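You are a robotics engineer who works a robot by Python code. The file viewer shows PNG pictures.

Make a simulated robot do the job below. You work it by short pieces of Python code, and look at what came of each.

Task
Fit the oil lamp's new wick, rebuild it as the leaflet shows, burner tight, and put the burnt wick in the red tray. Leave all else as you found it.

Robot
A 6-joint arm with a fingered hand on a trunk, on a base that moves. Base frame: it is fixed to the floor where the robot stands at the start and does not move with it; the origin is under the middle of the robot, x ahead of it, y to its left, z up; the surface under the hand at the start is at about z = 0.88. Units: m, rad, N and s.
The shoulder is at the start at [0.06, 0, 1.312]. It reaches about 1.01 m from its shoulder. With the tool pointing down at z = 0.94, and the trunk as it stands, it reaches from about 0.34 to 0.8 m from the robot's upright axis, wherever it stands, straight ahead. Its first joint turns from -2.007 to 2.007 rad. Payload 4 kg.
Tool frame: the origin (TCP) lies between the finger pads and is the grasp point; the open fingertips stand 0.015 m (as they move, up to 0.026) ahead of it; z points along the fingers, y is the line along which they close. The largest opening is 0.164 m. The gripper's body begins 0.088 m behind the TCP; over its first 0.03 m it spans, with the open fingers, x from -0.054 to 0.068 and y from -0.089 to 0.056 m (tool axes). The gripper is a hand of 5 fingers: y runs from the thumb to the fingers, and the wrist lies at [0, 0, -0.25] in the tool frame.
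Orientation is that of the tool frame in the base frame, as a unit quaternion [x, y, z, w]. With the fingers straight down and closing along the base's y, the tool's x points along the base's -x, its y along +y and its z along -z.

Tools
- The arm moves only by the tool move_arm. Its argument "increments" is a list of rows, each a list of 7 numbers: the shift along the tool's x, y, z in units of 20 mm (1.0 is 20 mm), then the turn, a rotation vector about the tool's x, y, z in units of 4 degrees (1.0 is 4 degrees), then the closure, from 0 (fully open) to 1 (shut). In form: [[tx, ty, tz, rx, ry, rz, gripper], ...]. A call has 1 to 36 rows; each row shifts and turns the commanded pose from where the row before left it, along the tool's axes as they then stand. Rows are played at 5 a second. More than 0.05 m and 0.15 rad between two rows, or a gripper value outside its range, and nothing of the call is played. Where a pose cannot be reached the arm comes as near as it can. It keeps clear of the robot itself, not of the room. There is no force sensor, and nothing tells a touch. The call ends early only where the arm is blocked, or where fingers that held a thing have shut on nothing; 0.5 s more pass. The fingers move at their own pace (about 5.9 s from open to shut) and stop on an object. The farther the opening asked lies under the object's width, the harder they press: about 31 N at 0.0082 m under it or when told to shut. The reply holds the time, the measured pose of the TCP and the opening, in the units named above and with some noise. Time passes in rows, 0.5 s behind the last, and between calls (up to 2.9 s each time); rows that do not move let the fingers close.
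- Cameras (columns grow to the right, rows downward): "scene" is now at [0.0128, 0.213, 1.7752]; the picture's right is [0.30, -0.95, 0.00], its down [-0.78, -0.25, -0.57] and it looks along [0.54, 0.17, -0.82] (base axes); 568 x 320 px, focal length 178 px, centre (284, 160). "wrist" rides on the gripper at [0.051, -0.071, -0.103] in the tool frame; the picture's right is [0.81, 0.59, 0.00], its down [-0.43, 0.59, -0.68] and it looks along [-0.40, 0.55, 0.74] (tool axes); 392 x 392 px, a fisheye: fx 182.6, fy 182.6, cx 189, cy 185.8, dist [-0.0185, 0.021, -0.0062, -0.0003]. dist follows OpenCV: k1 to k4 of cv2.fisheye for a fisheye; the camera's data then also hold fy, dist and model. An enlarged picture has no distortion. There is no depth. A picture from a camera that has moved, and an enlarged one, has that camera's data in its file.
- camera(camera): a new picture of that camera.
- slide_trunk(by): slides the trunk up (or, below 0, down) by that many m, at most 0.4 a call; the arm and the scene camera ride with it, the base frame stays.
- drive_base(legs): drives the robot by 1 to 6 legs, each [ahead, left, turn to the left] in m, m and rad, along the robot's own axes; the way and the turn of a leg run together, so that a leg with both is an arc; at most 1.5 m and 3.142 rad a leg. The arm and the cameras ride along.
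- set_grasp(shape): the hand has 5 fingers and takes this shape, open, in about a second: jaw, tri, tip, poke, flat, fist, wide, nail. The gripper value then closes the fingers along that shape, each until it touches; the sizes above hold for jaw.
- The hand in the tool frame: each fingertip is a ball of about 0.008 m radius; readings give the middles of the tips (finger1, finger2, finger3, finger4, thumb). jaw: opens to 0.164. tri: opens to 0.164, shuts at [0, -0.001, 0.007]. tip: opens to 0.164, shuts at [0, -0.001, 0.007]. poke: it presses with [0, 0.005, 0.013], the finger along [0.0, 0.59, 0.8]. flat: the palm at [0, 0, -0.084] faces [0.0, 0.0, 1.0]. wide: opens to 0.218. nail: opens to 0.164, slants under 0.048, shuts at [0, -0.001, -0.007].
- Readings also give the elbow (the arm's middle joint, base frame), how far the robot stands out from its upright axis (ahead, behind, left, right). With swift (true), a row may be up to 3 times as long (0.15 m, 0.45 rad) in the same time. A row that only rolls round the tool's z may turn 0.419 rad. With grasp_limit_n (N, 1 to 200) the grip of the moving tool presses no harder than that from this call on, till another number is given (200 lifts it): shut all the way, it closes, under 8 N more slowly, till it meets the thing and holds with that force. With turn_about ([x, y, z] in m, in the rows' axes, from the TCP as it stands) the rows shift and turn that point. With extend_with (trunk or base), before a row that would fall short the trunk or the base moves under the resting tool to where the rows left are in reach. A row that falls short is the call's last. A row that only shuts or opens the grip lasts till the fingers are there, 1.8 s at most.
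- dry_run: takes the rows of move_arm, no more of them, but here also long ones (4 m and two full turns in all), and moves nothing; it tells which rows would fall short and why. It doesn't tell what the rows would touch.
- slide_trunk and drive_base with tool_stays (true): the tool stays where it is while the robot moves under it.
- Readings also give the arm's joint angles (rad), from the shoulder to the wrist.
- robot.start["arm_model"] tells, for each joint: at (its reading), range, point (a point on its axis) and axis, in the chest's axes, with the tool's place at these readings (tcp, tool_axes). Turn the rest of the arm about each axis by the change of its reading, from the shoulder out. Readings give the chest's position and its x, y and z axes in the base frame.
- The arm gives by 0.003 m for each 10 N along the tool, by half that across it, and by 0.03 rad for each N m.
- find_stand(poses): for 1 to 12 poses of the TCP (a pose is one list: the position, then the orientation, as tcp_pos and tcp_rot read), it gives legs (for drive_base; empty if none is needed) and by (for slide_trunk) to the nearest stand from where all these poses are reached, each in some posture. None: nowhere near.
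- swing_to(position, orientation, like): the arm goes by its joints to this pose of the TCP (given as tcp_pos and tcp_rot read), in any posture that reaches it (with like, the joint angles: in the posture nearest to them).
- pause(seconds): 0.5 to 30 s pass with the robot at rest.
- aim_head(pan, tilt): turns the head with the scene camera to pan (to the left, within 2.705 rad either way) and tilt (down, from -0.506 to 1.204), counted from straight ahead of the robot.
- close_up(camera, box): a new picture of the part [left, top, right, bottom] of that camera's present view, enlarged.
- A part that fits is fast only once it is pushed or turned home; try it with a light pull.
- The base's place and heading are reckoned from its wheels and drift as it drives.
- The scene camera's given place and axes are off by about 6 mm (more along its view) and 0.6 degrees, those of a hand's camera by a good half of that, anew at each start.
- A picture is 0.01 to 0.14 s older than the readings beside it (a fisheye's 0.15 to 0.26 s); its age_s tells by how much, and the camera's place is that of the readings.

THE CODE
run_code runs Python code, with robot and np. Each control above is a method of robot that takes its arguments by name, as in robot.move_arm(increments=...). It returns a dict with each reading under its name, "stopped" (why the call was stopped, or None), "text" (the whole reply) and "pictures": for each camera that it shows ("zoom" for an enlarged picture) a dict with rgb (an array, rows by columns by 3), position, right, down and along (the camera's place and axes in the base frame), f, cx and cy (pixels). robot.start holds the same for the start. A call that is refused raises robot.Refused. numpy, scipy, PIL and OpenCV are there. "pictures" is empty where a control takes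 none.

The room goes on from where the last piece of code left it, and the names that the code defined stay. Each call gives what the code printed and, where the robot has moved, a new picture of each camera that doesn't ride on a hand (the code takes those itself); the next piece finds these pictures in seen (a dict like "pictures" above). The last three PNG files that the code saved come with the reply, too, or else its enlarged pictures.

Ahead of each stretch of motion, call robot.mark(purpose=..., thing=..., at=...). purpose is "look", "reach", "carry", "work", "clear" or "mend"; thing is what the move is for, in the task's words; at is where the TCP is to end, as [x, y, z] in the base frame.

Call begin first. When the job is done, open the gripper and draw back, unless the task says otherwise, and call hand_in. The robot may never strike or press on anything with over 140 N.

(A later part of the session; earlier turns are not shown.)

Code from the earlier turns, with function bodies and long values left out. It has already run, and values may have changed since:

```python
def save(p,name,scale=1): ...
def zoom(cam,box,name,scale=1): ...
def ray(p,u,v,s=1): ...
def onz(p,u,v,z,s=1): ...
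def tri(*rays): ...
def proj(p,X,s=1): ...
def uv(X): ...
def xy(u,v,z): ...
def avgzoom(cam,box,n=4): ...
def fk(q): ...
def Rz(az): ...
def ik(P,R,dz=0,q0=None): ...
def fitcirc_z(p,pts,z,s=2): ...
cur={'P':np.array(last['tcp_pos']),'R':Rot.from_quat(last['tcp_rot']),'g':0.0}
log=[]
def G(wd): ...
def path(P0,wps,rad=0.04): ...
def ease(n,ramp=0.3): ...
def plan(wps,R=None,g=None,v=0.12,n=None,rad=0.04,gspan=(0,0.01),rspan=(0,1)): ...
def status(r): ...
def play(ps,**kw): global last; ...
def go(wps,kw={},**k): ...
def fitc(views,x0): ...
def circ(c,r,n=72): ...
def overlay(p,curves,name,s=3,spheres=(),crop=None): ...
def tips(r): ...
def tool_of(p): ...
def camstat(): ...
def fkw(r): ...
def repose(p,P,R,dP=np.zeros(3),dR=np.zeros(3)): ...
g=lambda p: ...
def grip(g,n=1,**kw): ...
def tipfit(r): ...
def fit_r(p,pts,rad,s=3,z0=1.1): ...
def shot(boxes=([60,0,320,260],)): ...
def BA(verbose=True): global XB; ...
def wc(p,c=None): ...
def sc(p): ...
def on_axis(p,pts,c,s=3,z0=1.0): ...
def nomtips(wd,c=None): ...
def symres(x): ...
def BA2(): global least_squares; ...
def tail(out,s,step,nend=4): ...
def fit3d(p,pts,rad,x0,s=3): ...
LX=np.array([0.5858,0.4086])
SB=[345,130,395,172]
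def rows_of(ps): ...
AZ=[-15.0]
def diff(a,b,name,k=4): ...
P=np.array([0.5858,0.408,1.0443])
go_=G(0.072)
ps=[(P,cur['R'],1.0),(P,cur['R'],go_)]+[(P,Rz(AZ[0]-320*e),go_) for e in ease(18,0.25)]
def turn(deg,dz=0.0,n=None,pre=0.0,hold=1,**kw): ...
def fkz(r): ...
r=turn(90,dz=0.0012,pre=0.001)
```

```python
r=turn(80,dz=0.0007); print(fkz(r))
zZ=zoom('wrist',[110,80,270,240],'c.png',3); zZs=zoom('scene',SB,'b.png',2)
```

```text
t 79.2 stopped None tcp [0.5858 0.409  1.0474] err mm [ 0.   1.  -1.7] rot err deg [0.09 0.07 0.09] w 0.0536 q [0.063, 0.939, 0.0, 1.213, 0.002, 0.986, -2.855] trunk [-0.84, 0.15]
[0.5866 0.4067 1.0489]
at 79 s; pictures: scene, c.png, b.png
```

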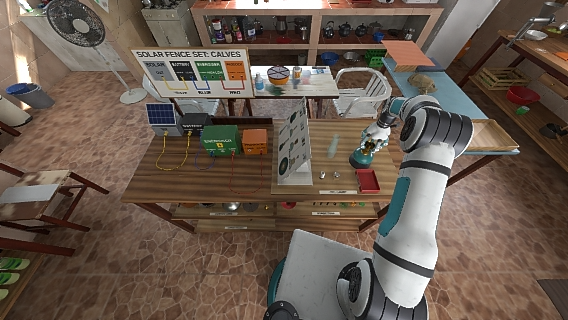

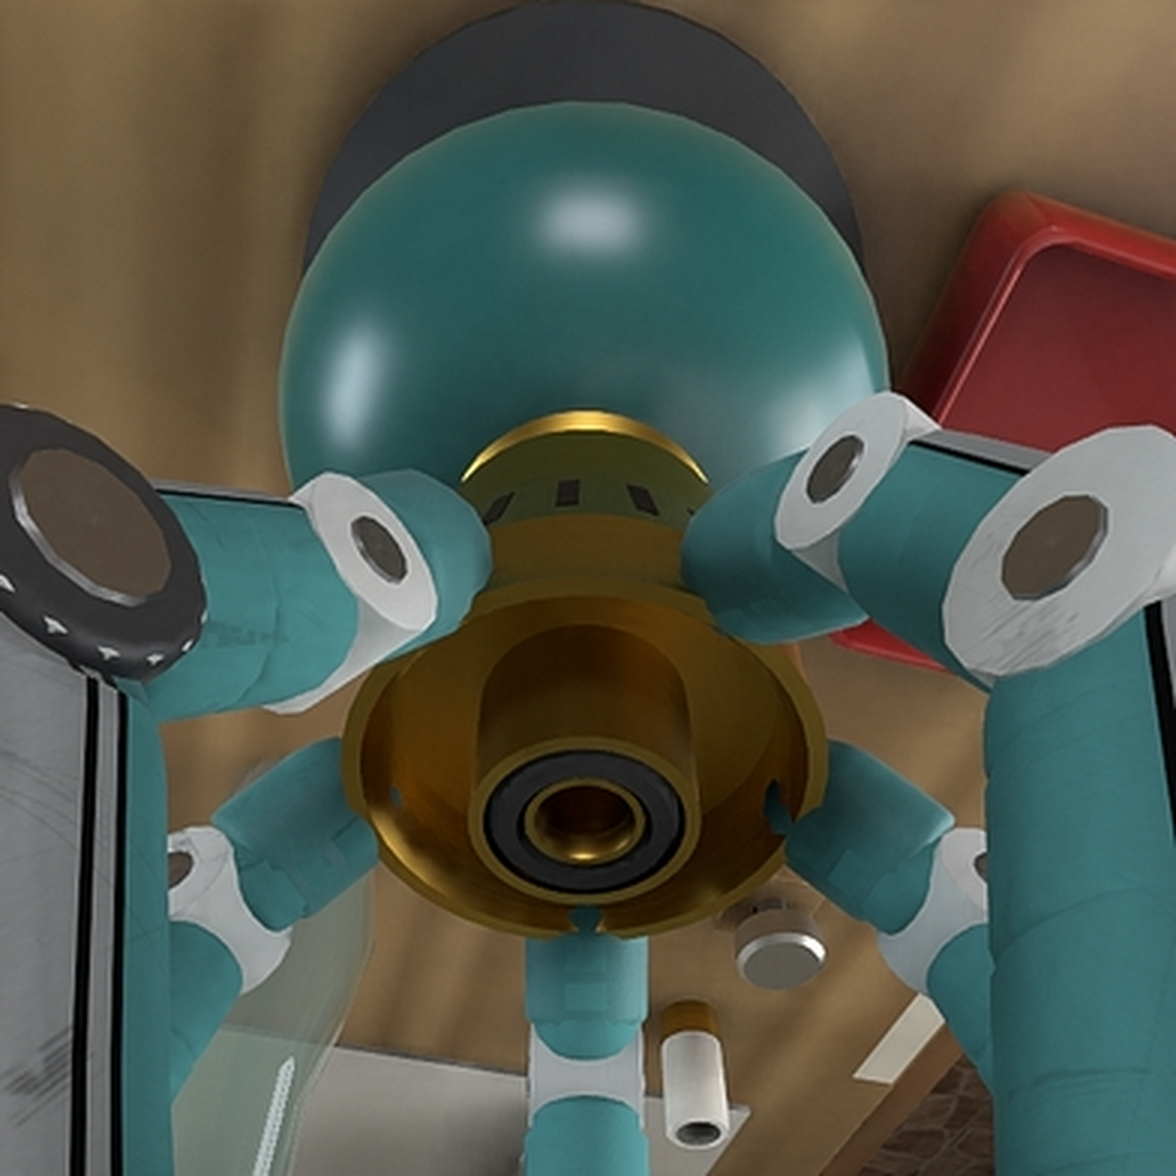

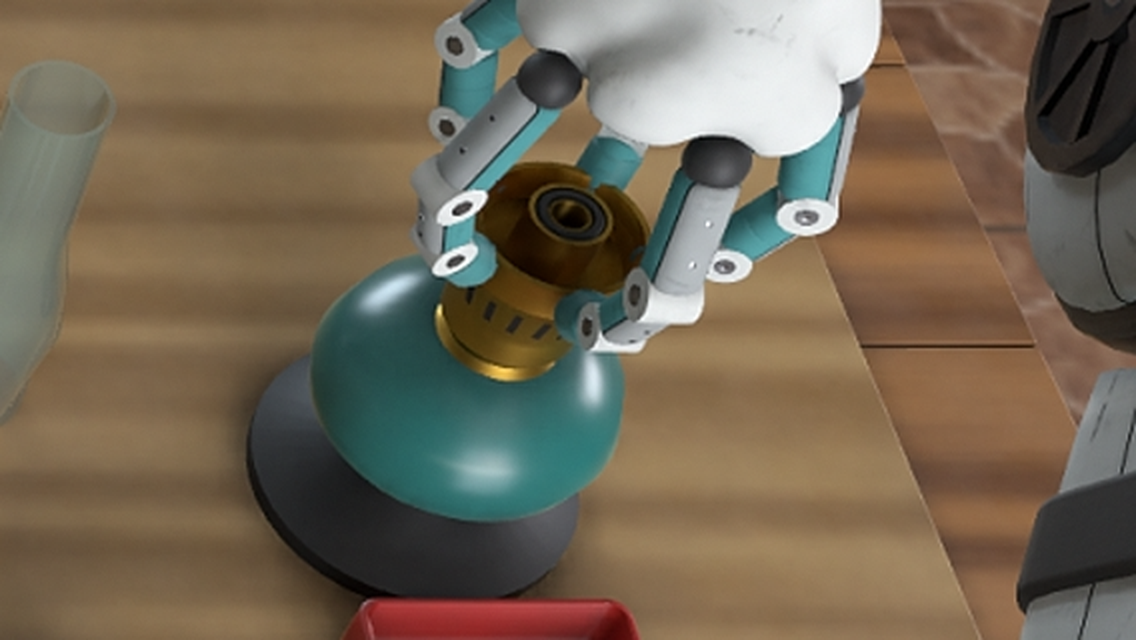

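```python
P=cur['P'].copy()
r=play([(P+[0,0,d],cur['R'],1.0) for d in (0.001,0.0022,0.0022)]); print(fkz(r))
zZ2=zoom('wrist',[110,80,270,240],'c.png',3)
```

```text
t 79.9 stopped None tcp [0.5855 0.4093 1.0478] err mm [-0.3  1.3 -3.5] rot err deg [0.09 0.07 0.09] w 0.0536 q [0.063, 0.935, 0.0, 1.22, 0.002, 0.984, -2.854] trunk [-0.84, 0.15]
[0.5866 0.4063 1.0474]
at 80 s; pictures: scene, c.png
```

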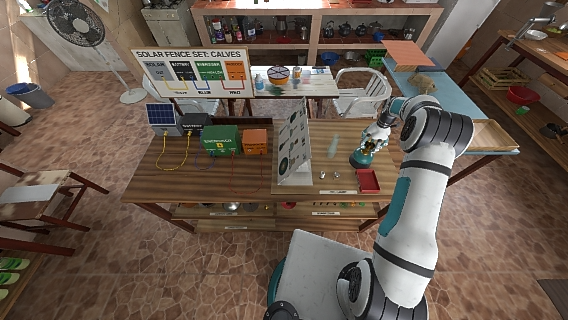

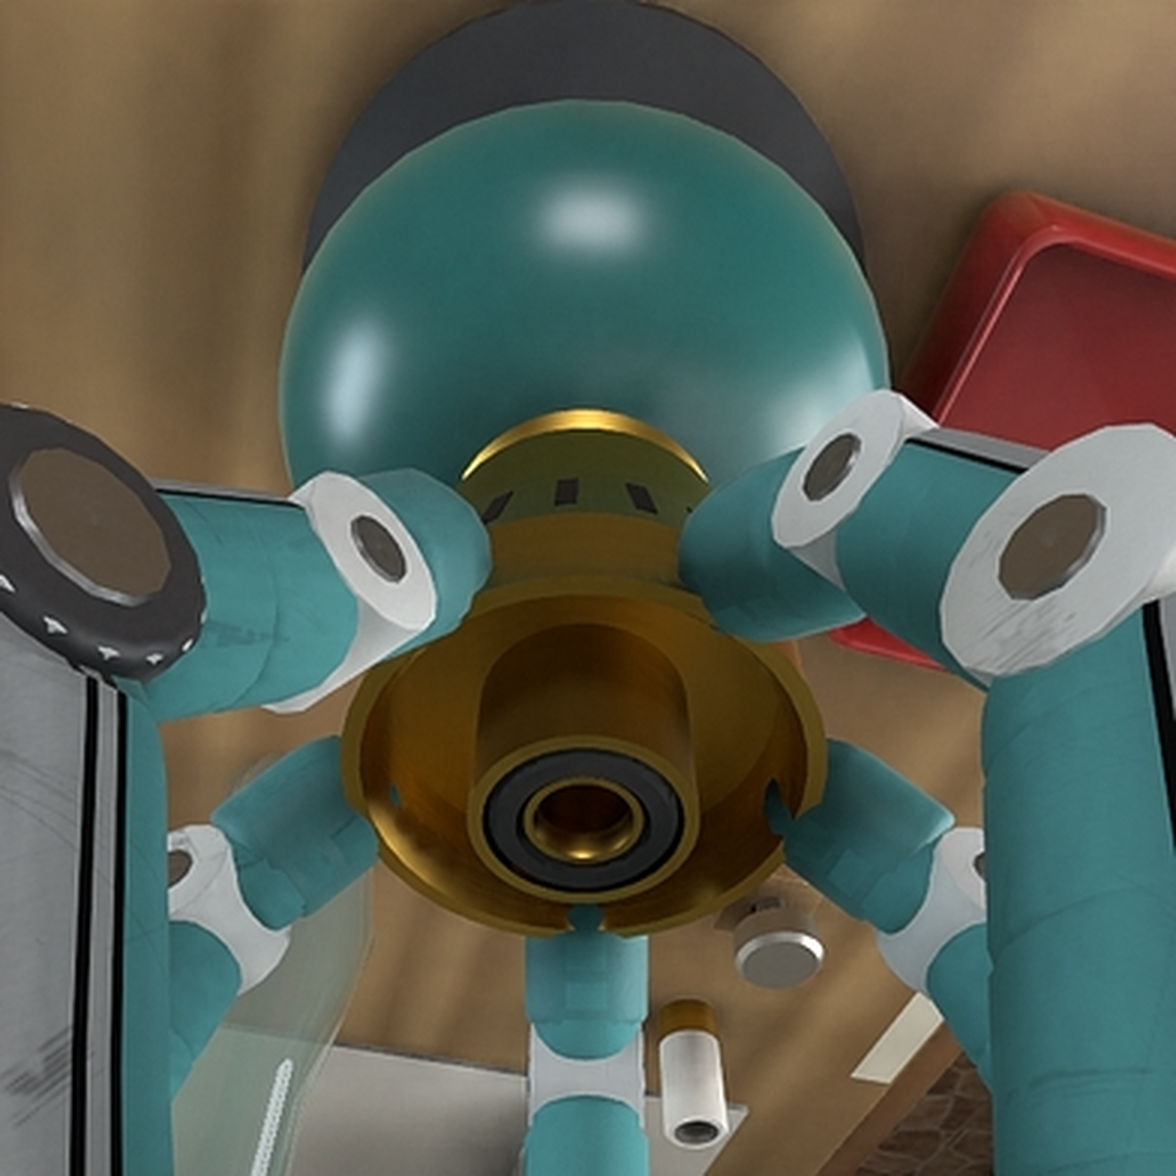

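```python
P=np.array([0.585,0.408,1.0435])
robot.mark(purpose='work',thing='burner',at=[0.5858,0.408,1.047])
ps=[(np.array([0.5858,0.408,1.047]),cur['R'],1.0),(np.array([0.5858,0.408,1.047]),cur['R'],go_),(P,Rz(AZ[0]-5),go_)]+[(P,Rz(AZ[0]-5-315*e),go_) for e in ease(17,0.2)]+[(P,Rz(AZ[0]-320),go_)]
r=play(ps); AZ[0]-=320; print(fkz(r))
z3a=zoom('wrist',[110,80,270,240],'a.png',3); P3a=dict(cur)
overlay(wc(z3a),[circ([*LX,1.0437+0.00355],0.03),circ([*LX,1.0539],0.0072,30)],'a.png',3)
```

```text
t 86.2 stopped None tcp [0.5853 0.4095 1.0421] err mm [ 0.3  1.5 -1.4] rot err deg [0.   0.   0.09] w 0.0728 q [0.063, 0.944, 0.0, 1.215, 0.002, 0.981, 2.731] trunk [-0.84, 0.15]
[0.5848 0.4066 1.0443]
at 86 s; pictures: scene, a.png
```

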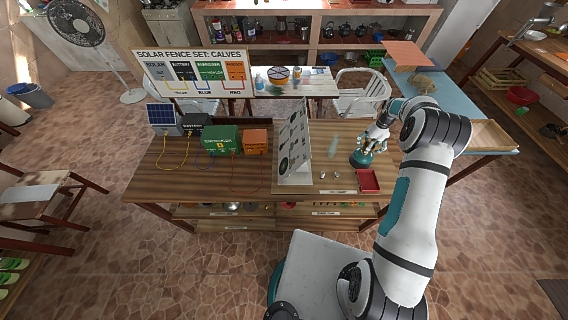

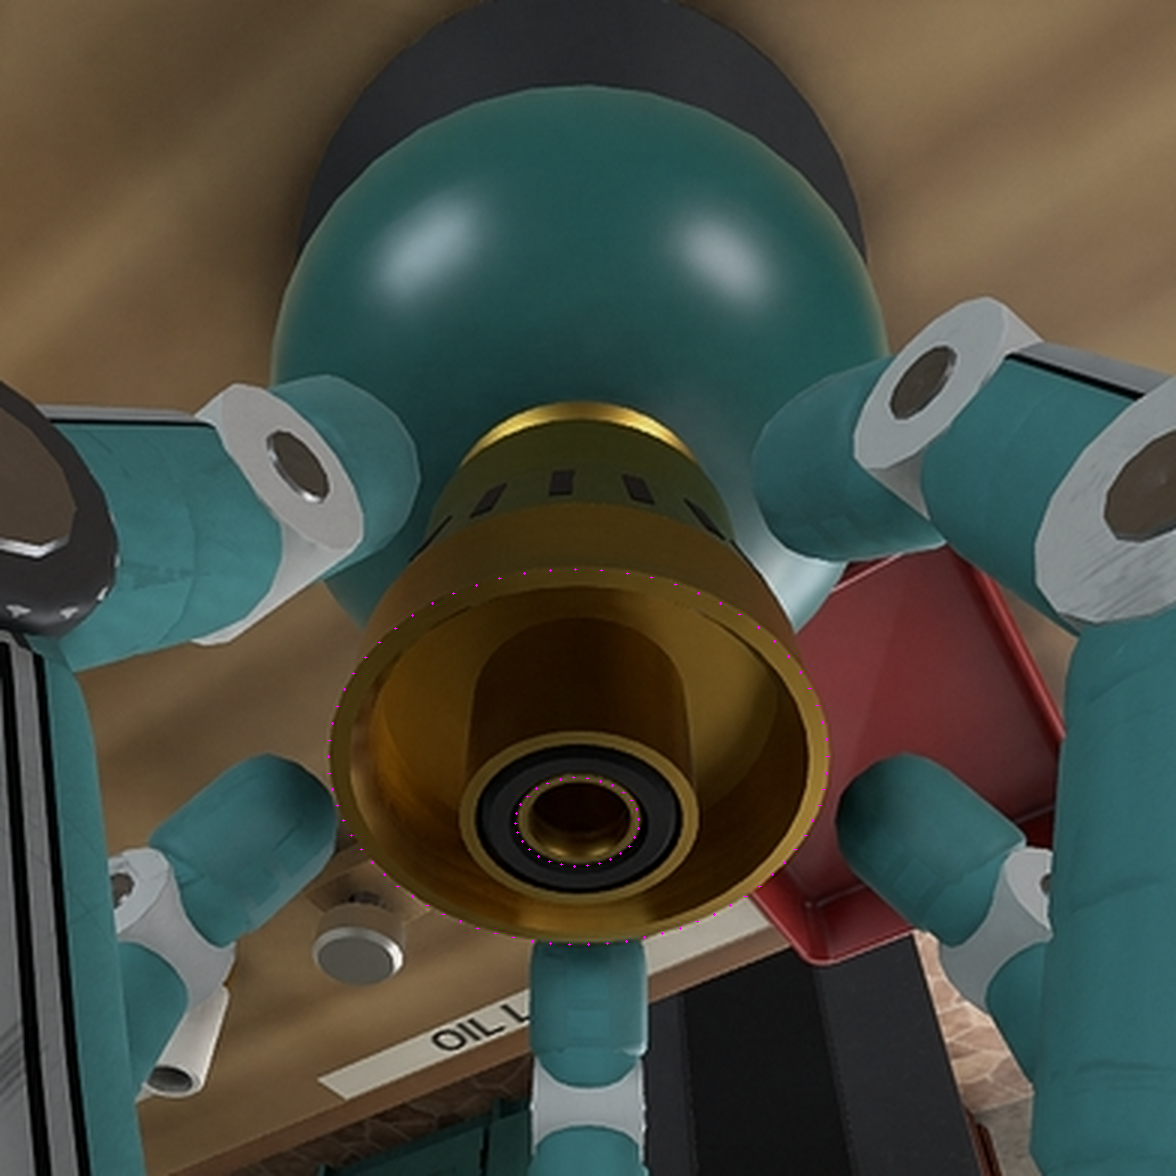

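```python
P=np.array([0.5858,0.408,1.0455])
r=play([(P,cur['R'],1.0),(P,cur['R'],1.0)]+[(P,cur['R'],1.0)]*5); tipfit(r)
z3b=zoom('wrist',[110,80,270,240],'a.png',3)
r=turn(100,dz=0.002); print(fkz(r))
z3c=zoom('wrist',[110,80,270,240],'b.png',3)
```

```text
t 88.4 stopped None tcp [0.586  0.4078 1.0448] err mm [ 0.2 -0.2 -0.7] rot err deg [0.16 0.03 0.09] w 0.0537 q [0.063, 0.942, 0.0, 1.215, 0.003, 0.983, 2.73] trunk [-0.84, 0.15]
tip radii [32.2 31.9 33.1 33.9 32.6] z [4.4 4.8 6.4 6.4 6. ] centre(base) mm [-0.2  0.9  0. ] dia 49.5
t 91.7 stopped None tcp [0.5863 0.4098 1.0446] err mm [ 0.5  1.8 -2.9] rot err deg [0.05 0.25 0.05] w 0.0537 q [0.063, 0.942, 0.0, 1.211, 0.0, 0.99, 0.988] trunk [-0.84, 0.15]
[0.5865 0.4073 1.0468]
at 92 s; pictures: scene, a.png, b.png
```

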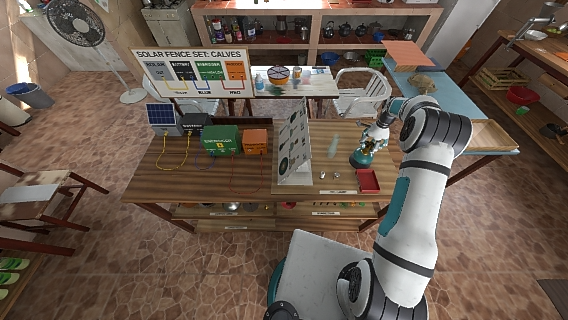

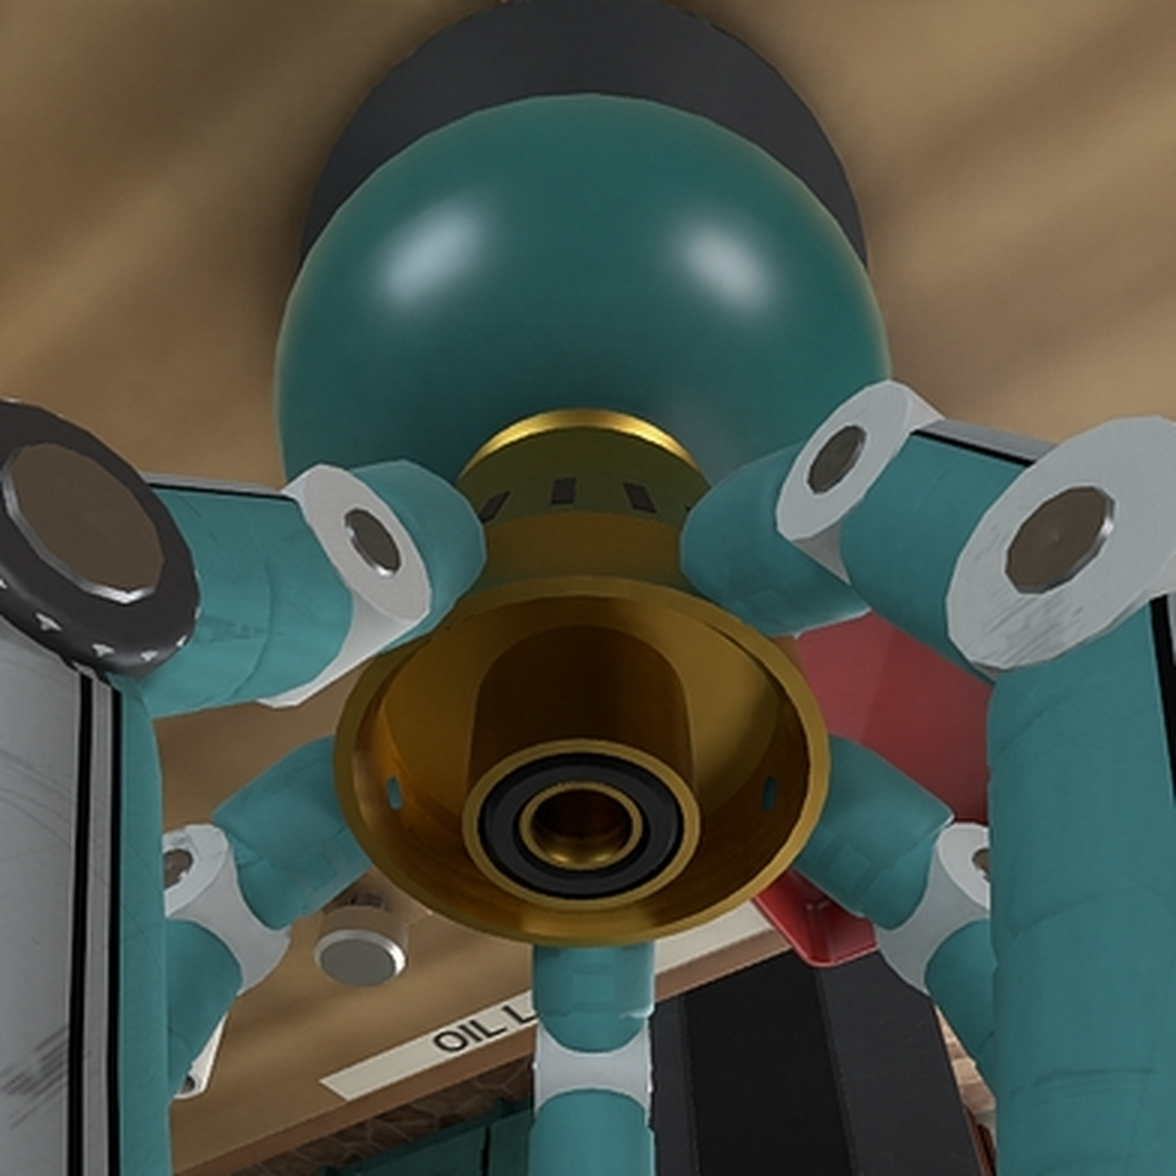

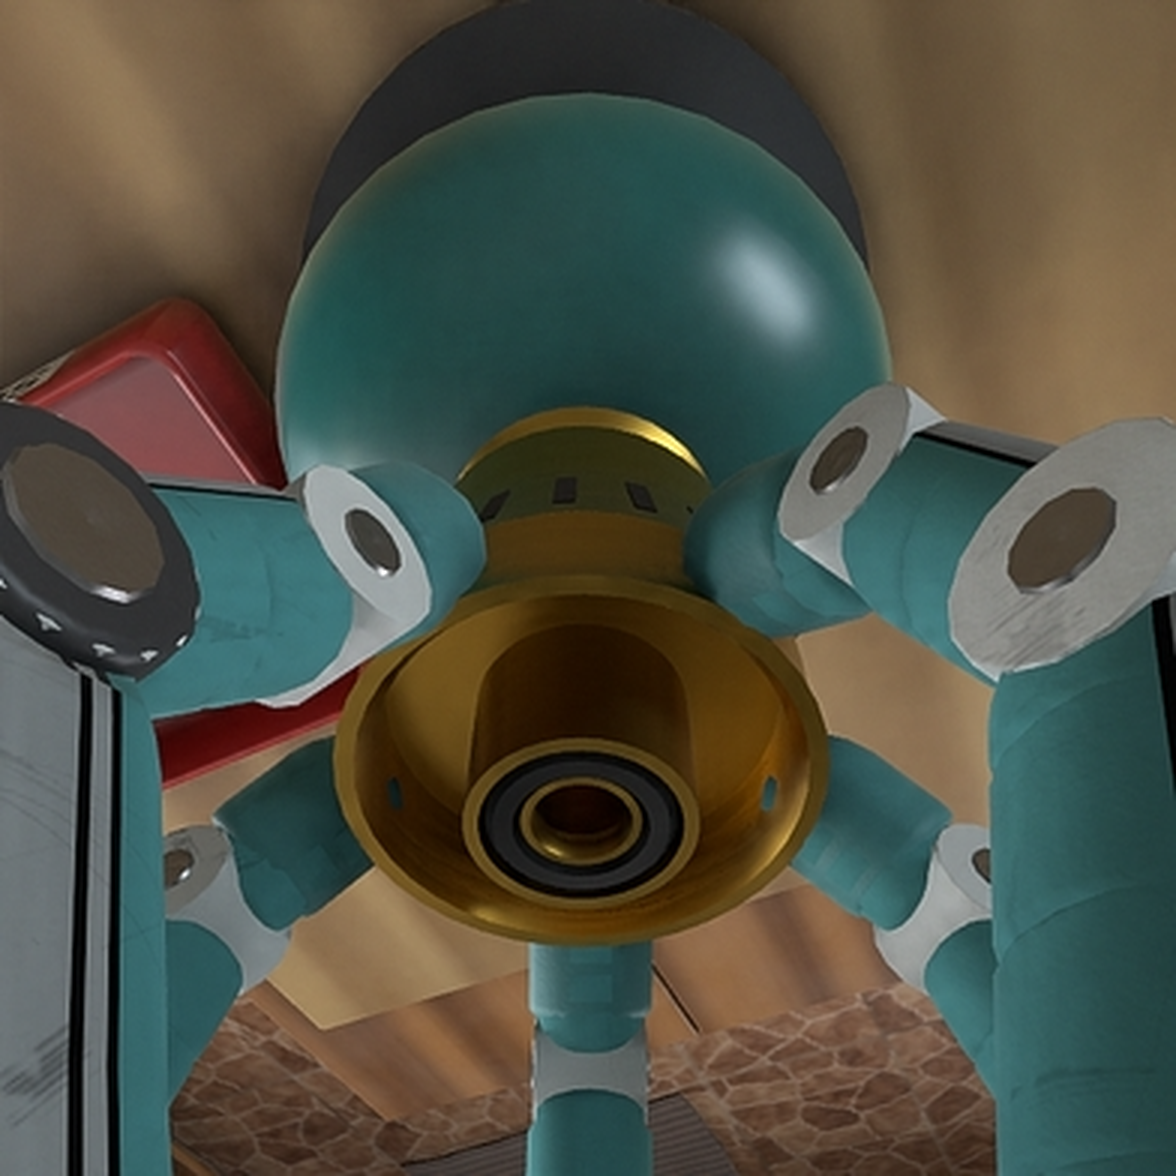

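```python
r=turn(100,dz=0.0012); print(fkz(r))
z3d=zoom('wrist',[110,80,270,240],'b.png',3)
```

```text
t 95.0 stopped None tcp [0.5855 0.4085 1.0461] err mm [-0.3  0.5 -2.6] rot err deg [-0.05 -0.1   0.13] w 0.0534 q [0.063, 0.935, 0.0, 1.22, -0.002, 0.981, -0.759] trunk [-0.84, 0.15]
[0.5864 0.4064 1.0485]
at 95 s; pictures: scene, b.png
```

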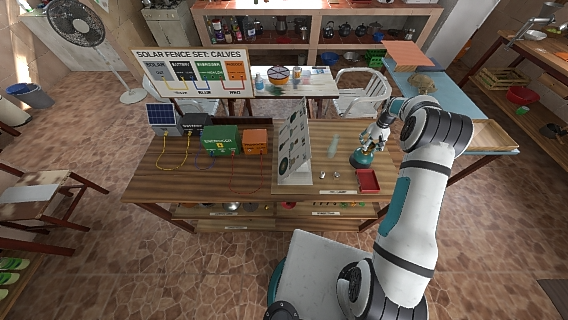

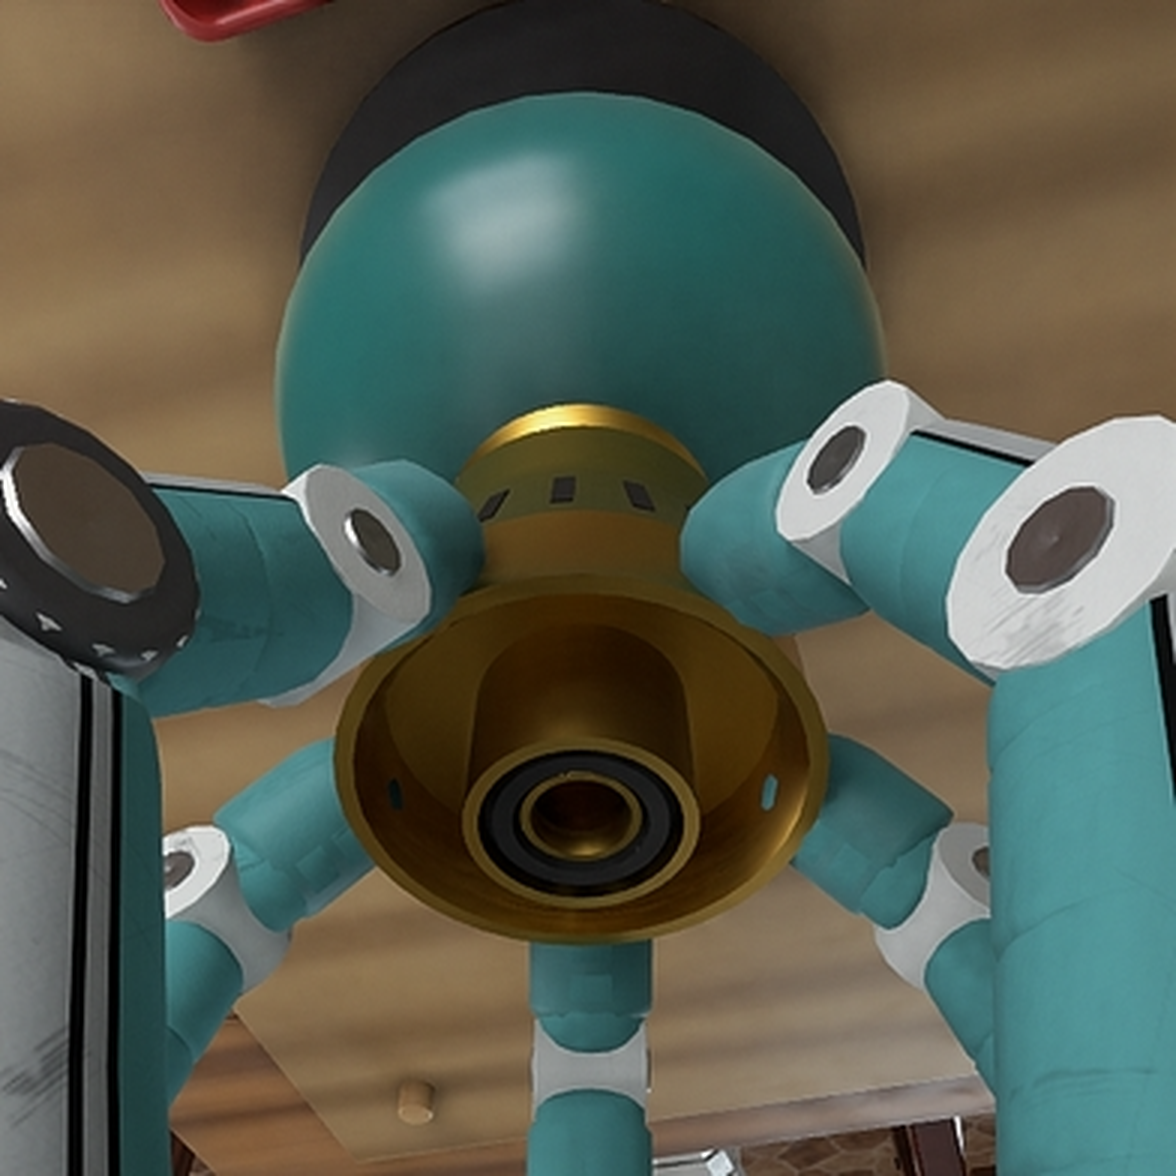

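```python
r=turn(120,dz=0.0025); print(fkz(r))
z3e=zoom('wrist',[110,80,270,240],'b.png',3); z3es=zoom('scene',SB,'c.png',2)
```

```text
t 99.0 stopped None tcp [0.5856 0.4103 1.0462] err mm [-0.2  2.3 -5. ] rot err deg [ 0.23 -0.12 -0.07] w 0.053 q [0.063, 0.93, 0.0, 1.227, 0.003, 0.981, -2.855] trunk [-0.84, 0.15]
[0.5839 0.4068 1.0488]
at 99 s; pictures: scene, b.png, c.png
```

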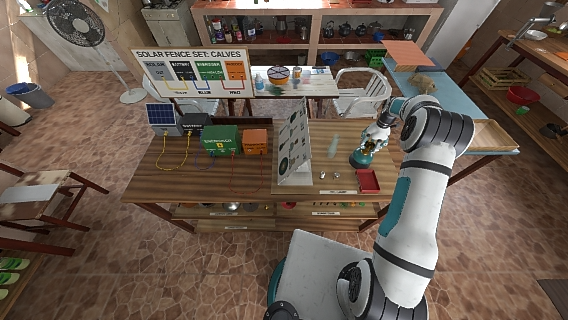

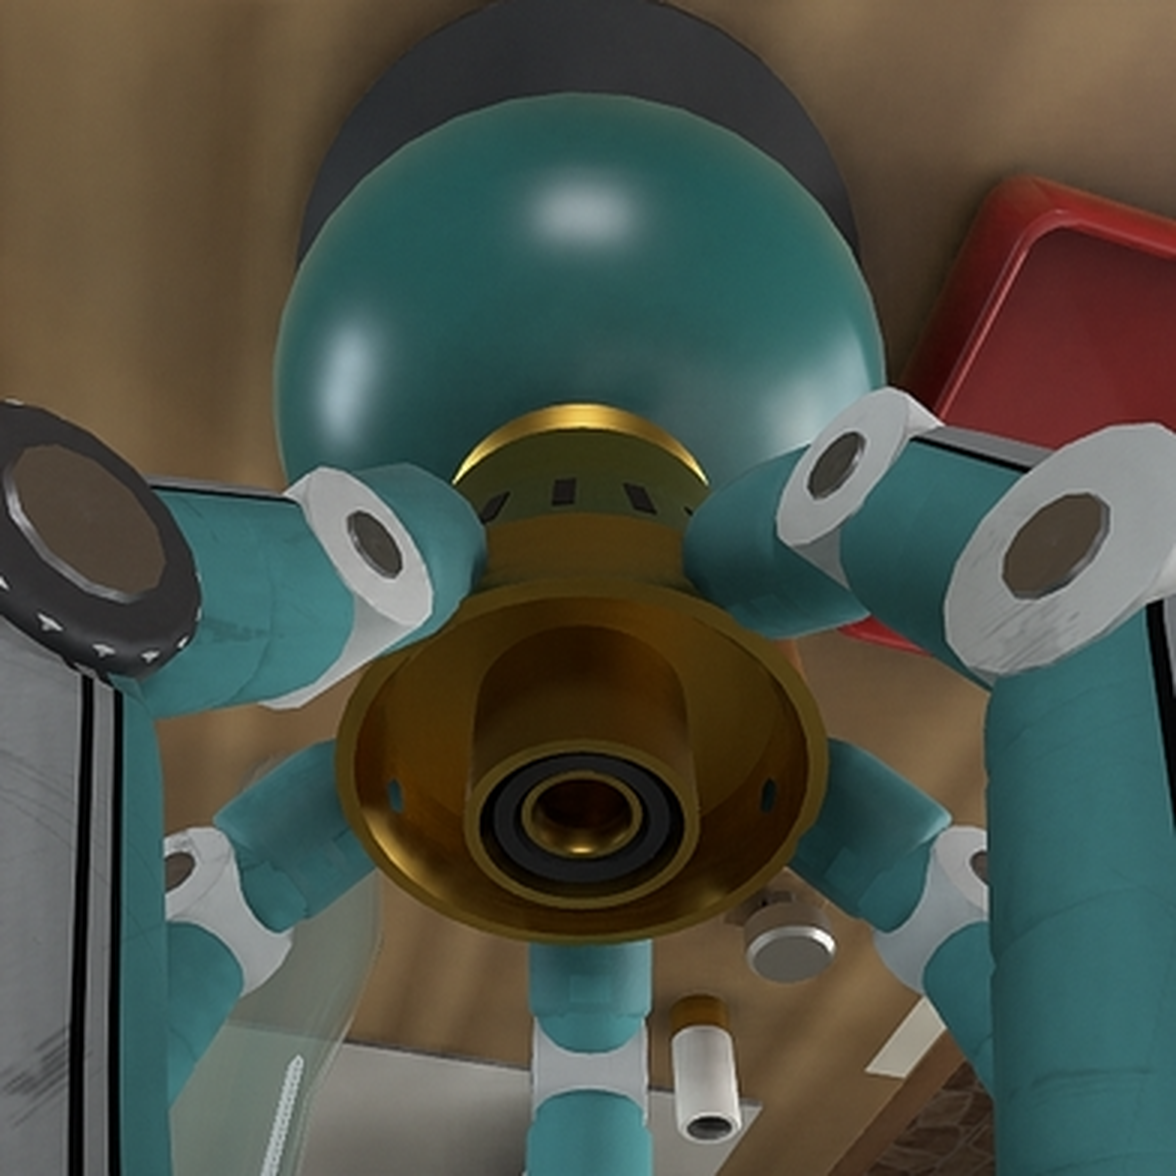

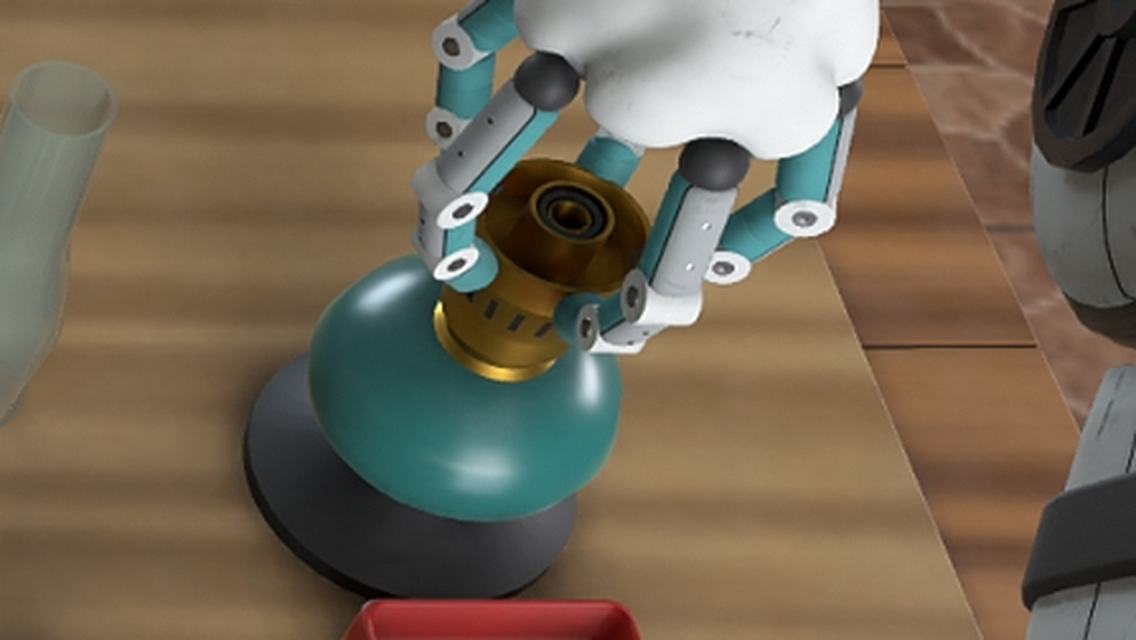

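```python
diff(zZs,z3es,'a.png',3)
z3f=zoom('wrist',[145,110,235,200],'b.png',3)
```

```text
at 99 s; pictures: a.png, b.png
```

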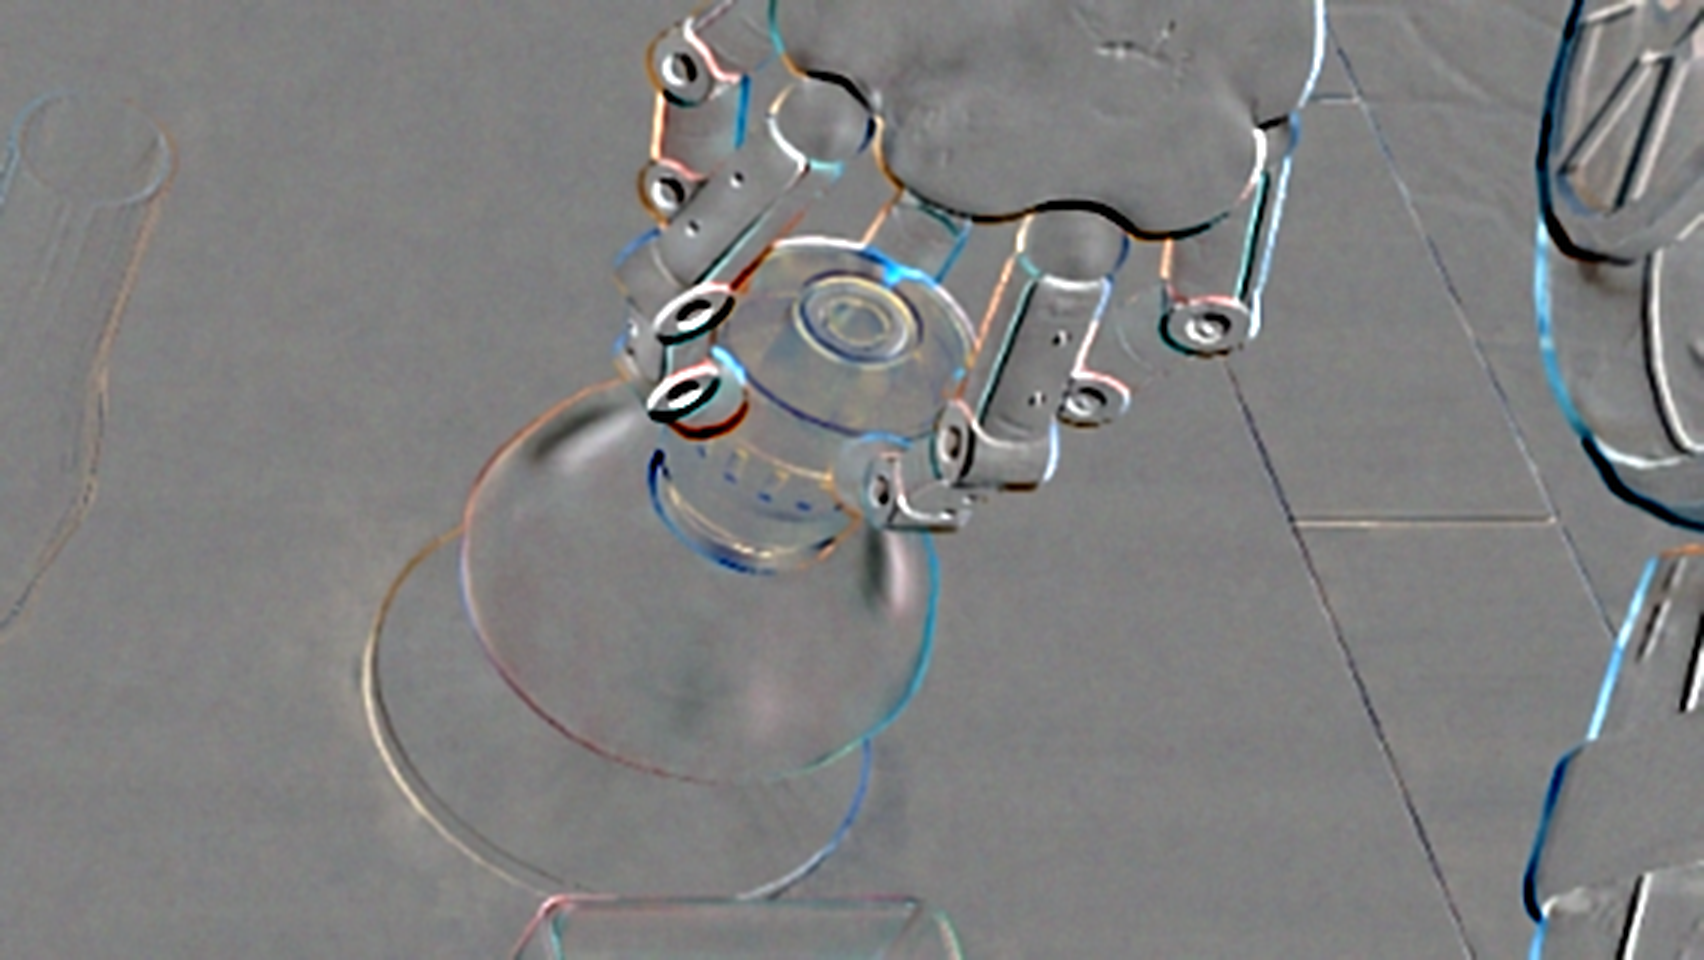

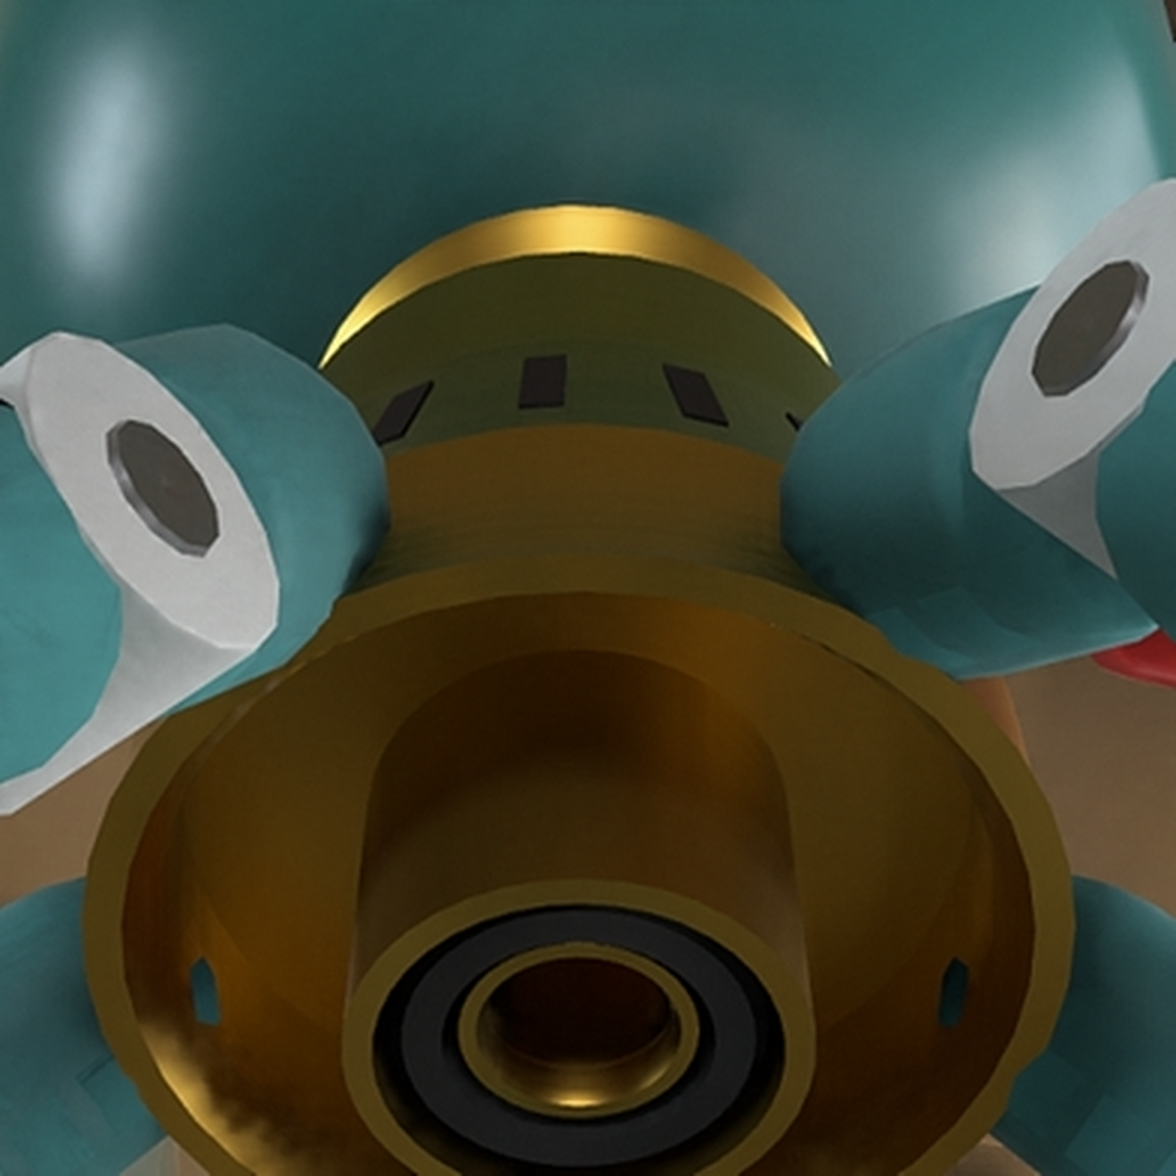

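```python
P=np.array([0.5854,0.4092,1.0465])
robot.mark(purpose='work',thing='burner',at=[0.5854,0.4092,1.049])
ps=[(P,cur['R'],1.0),(P,cur['R'],go_)]+[(P,Rz(AZ[0]-320*e),go_) for e in ease(18,0.25)]+[(P,Rz(AZ[0]-320),go_)]
r=play(ps); AZ[0]-=320
z4a=robot.close_up(camera='wrist',box=[110,80,270,240])['pictures']['zoom']
overlay(wc(z4a),[circ([*P[:2],1.0437+0.0053],0.03),circ([*P[:2],1.0539],0.0072,30)],'a.png',3)
```

```text
t 104.7 stopped None tcp [0.5867 0.4099 1.047 ] err mm [1.3 0.7 0.5] rot err deg [-0.03  0.16  0.09] w 0.0742 q [0.059, 0.941, 0.0, 1.211, 0.0, 0.99, 2.737] trunk [-0.84, 0.15]
at 105 s; pictures: scene, a.png
```

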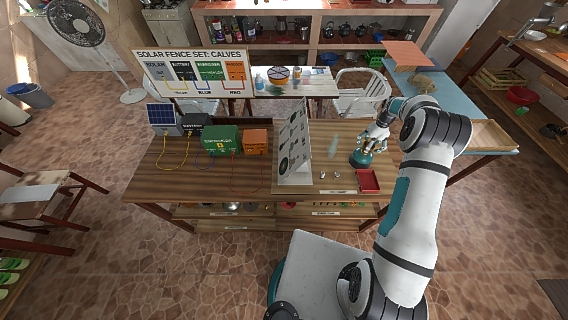

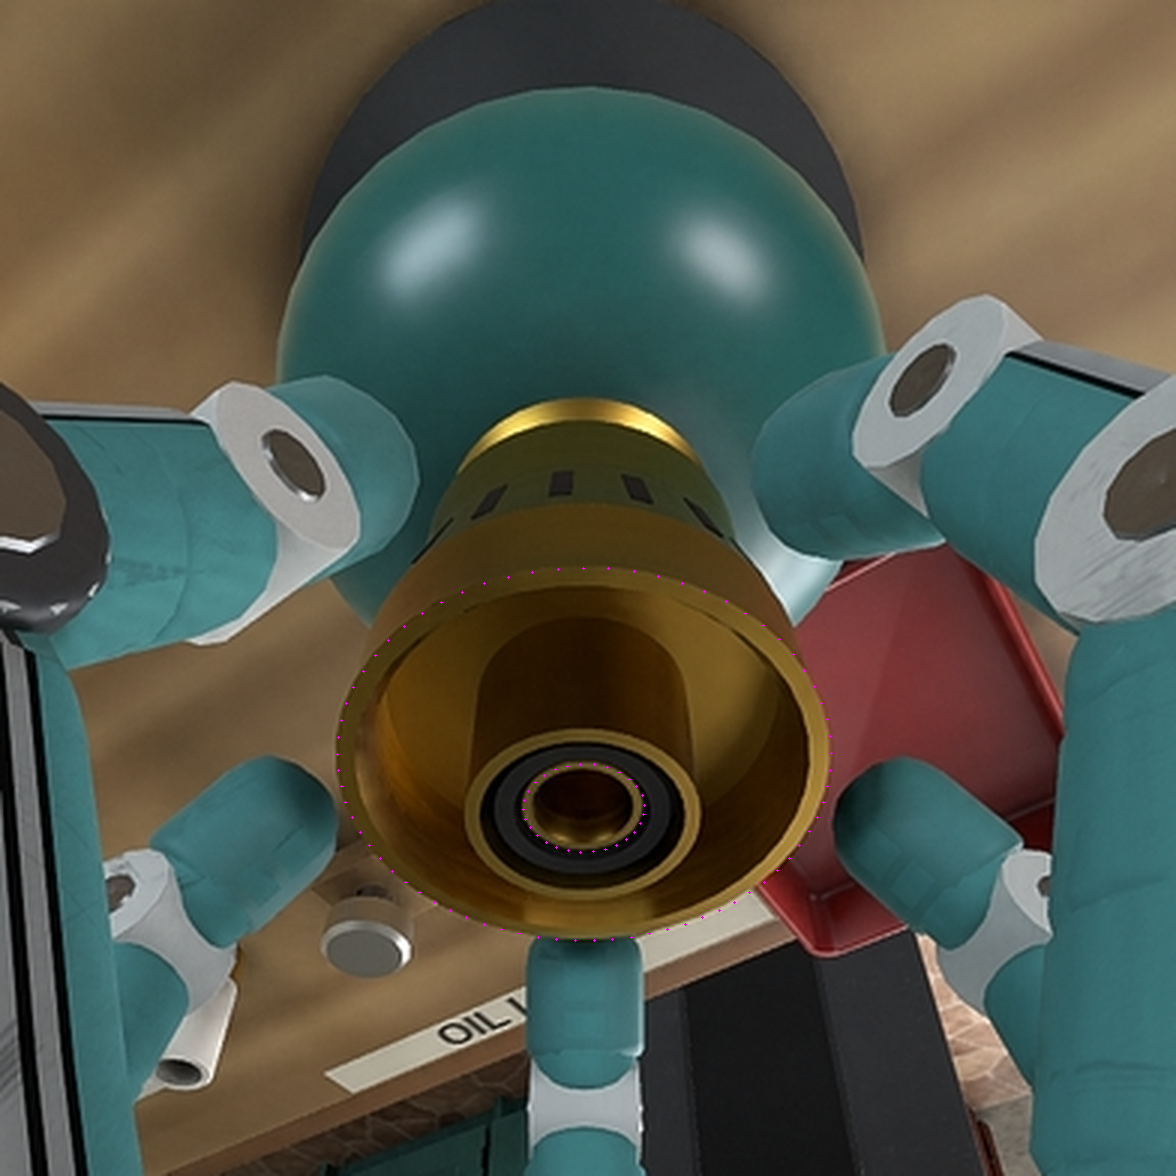

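```python
r=grip(1.0,1); tipfit(r)
z4b=zoom('wrist',[110,80,270,240],'a.png',3)
r=turn(150,dz=0.0026); print(fkz(r))
z4c=zoom('wrist',[110,80,270,240],'b.png',3)
```

```text
t 106.4 stopped None tcp [0.5872 0.4112 1.0465] err mm [1.8 2.  0. ] rot err deg [-0.03  0.16  0.09] w 0.0525 q [0.059, 0.944, 0.0, 1.208, 0.0, 0.99, 2.735] trunk [-0.84, 0.15]
tip radii [33.  33.9 33.1 32.2 33.1] z [6.8 5.8 6.5 5.8 6.2] centre(base) mm [-0.2 -0.6  0. ] dia 50.2
t 111.3 stopped None tcp [0.5851 0.4103 1.0501] err mm [-0.3  1.1  1. ] rot err deg [-0.24  0.1  -0.02] w 0.0525 q [0.059, 0.937, 0.0, 1.211, -0.003, 0.993, 0.119] trunk [-0.84, 0.15]
[0.5846 0.4085 1.0509]
at 111 s; pictures: scene, a.png, b.png
```

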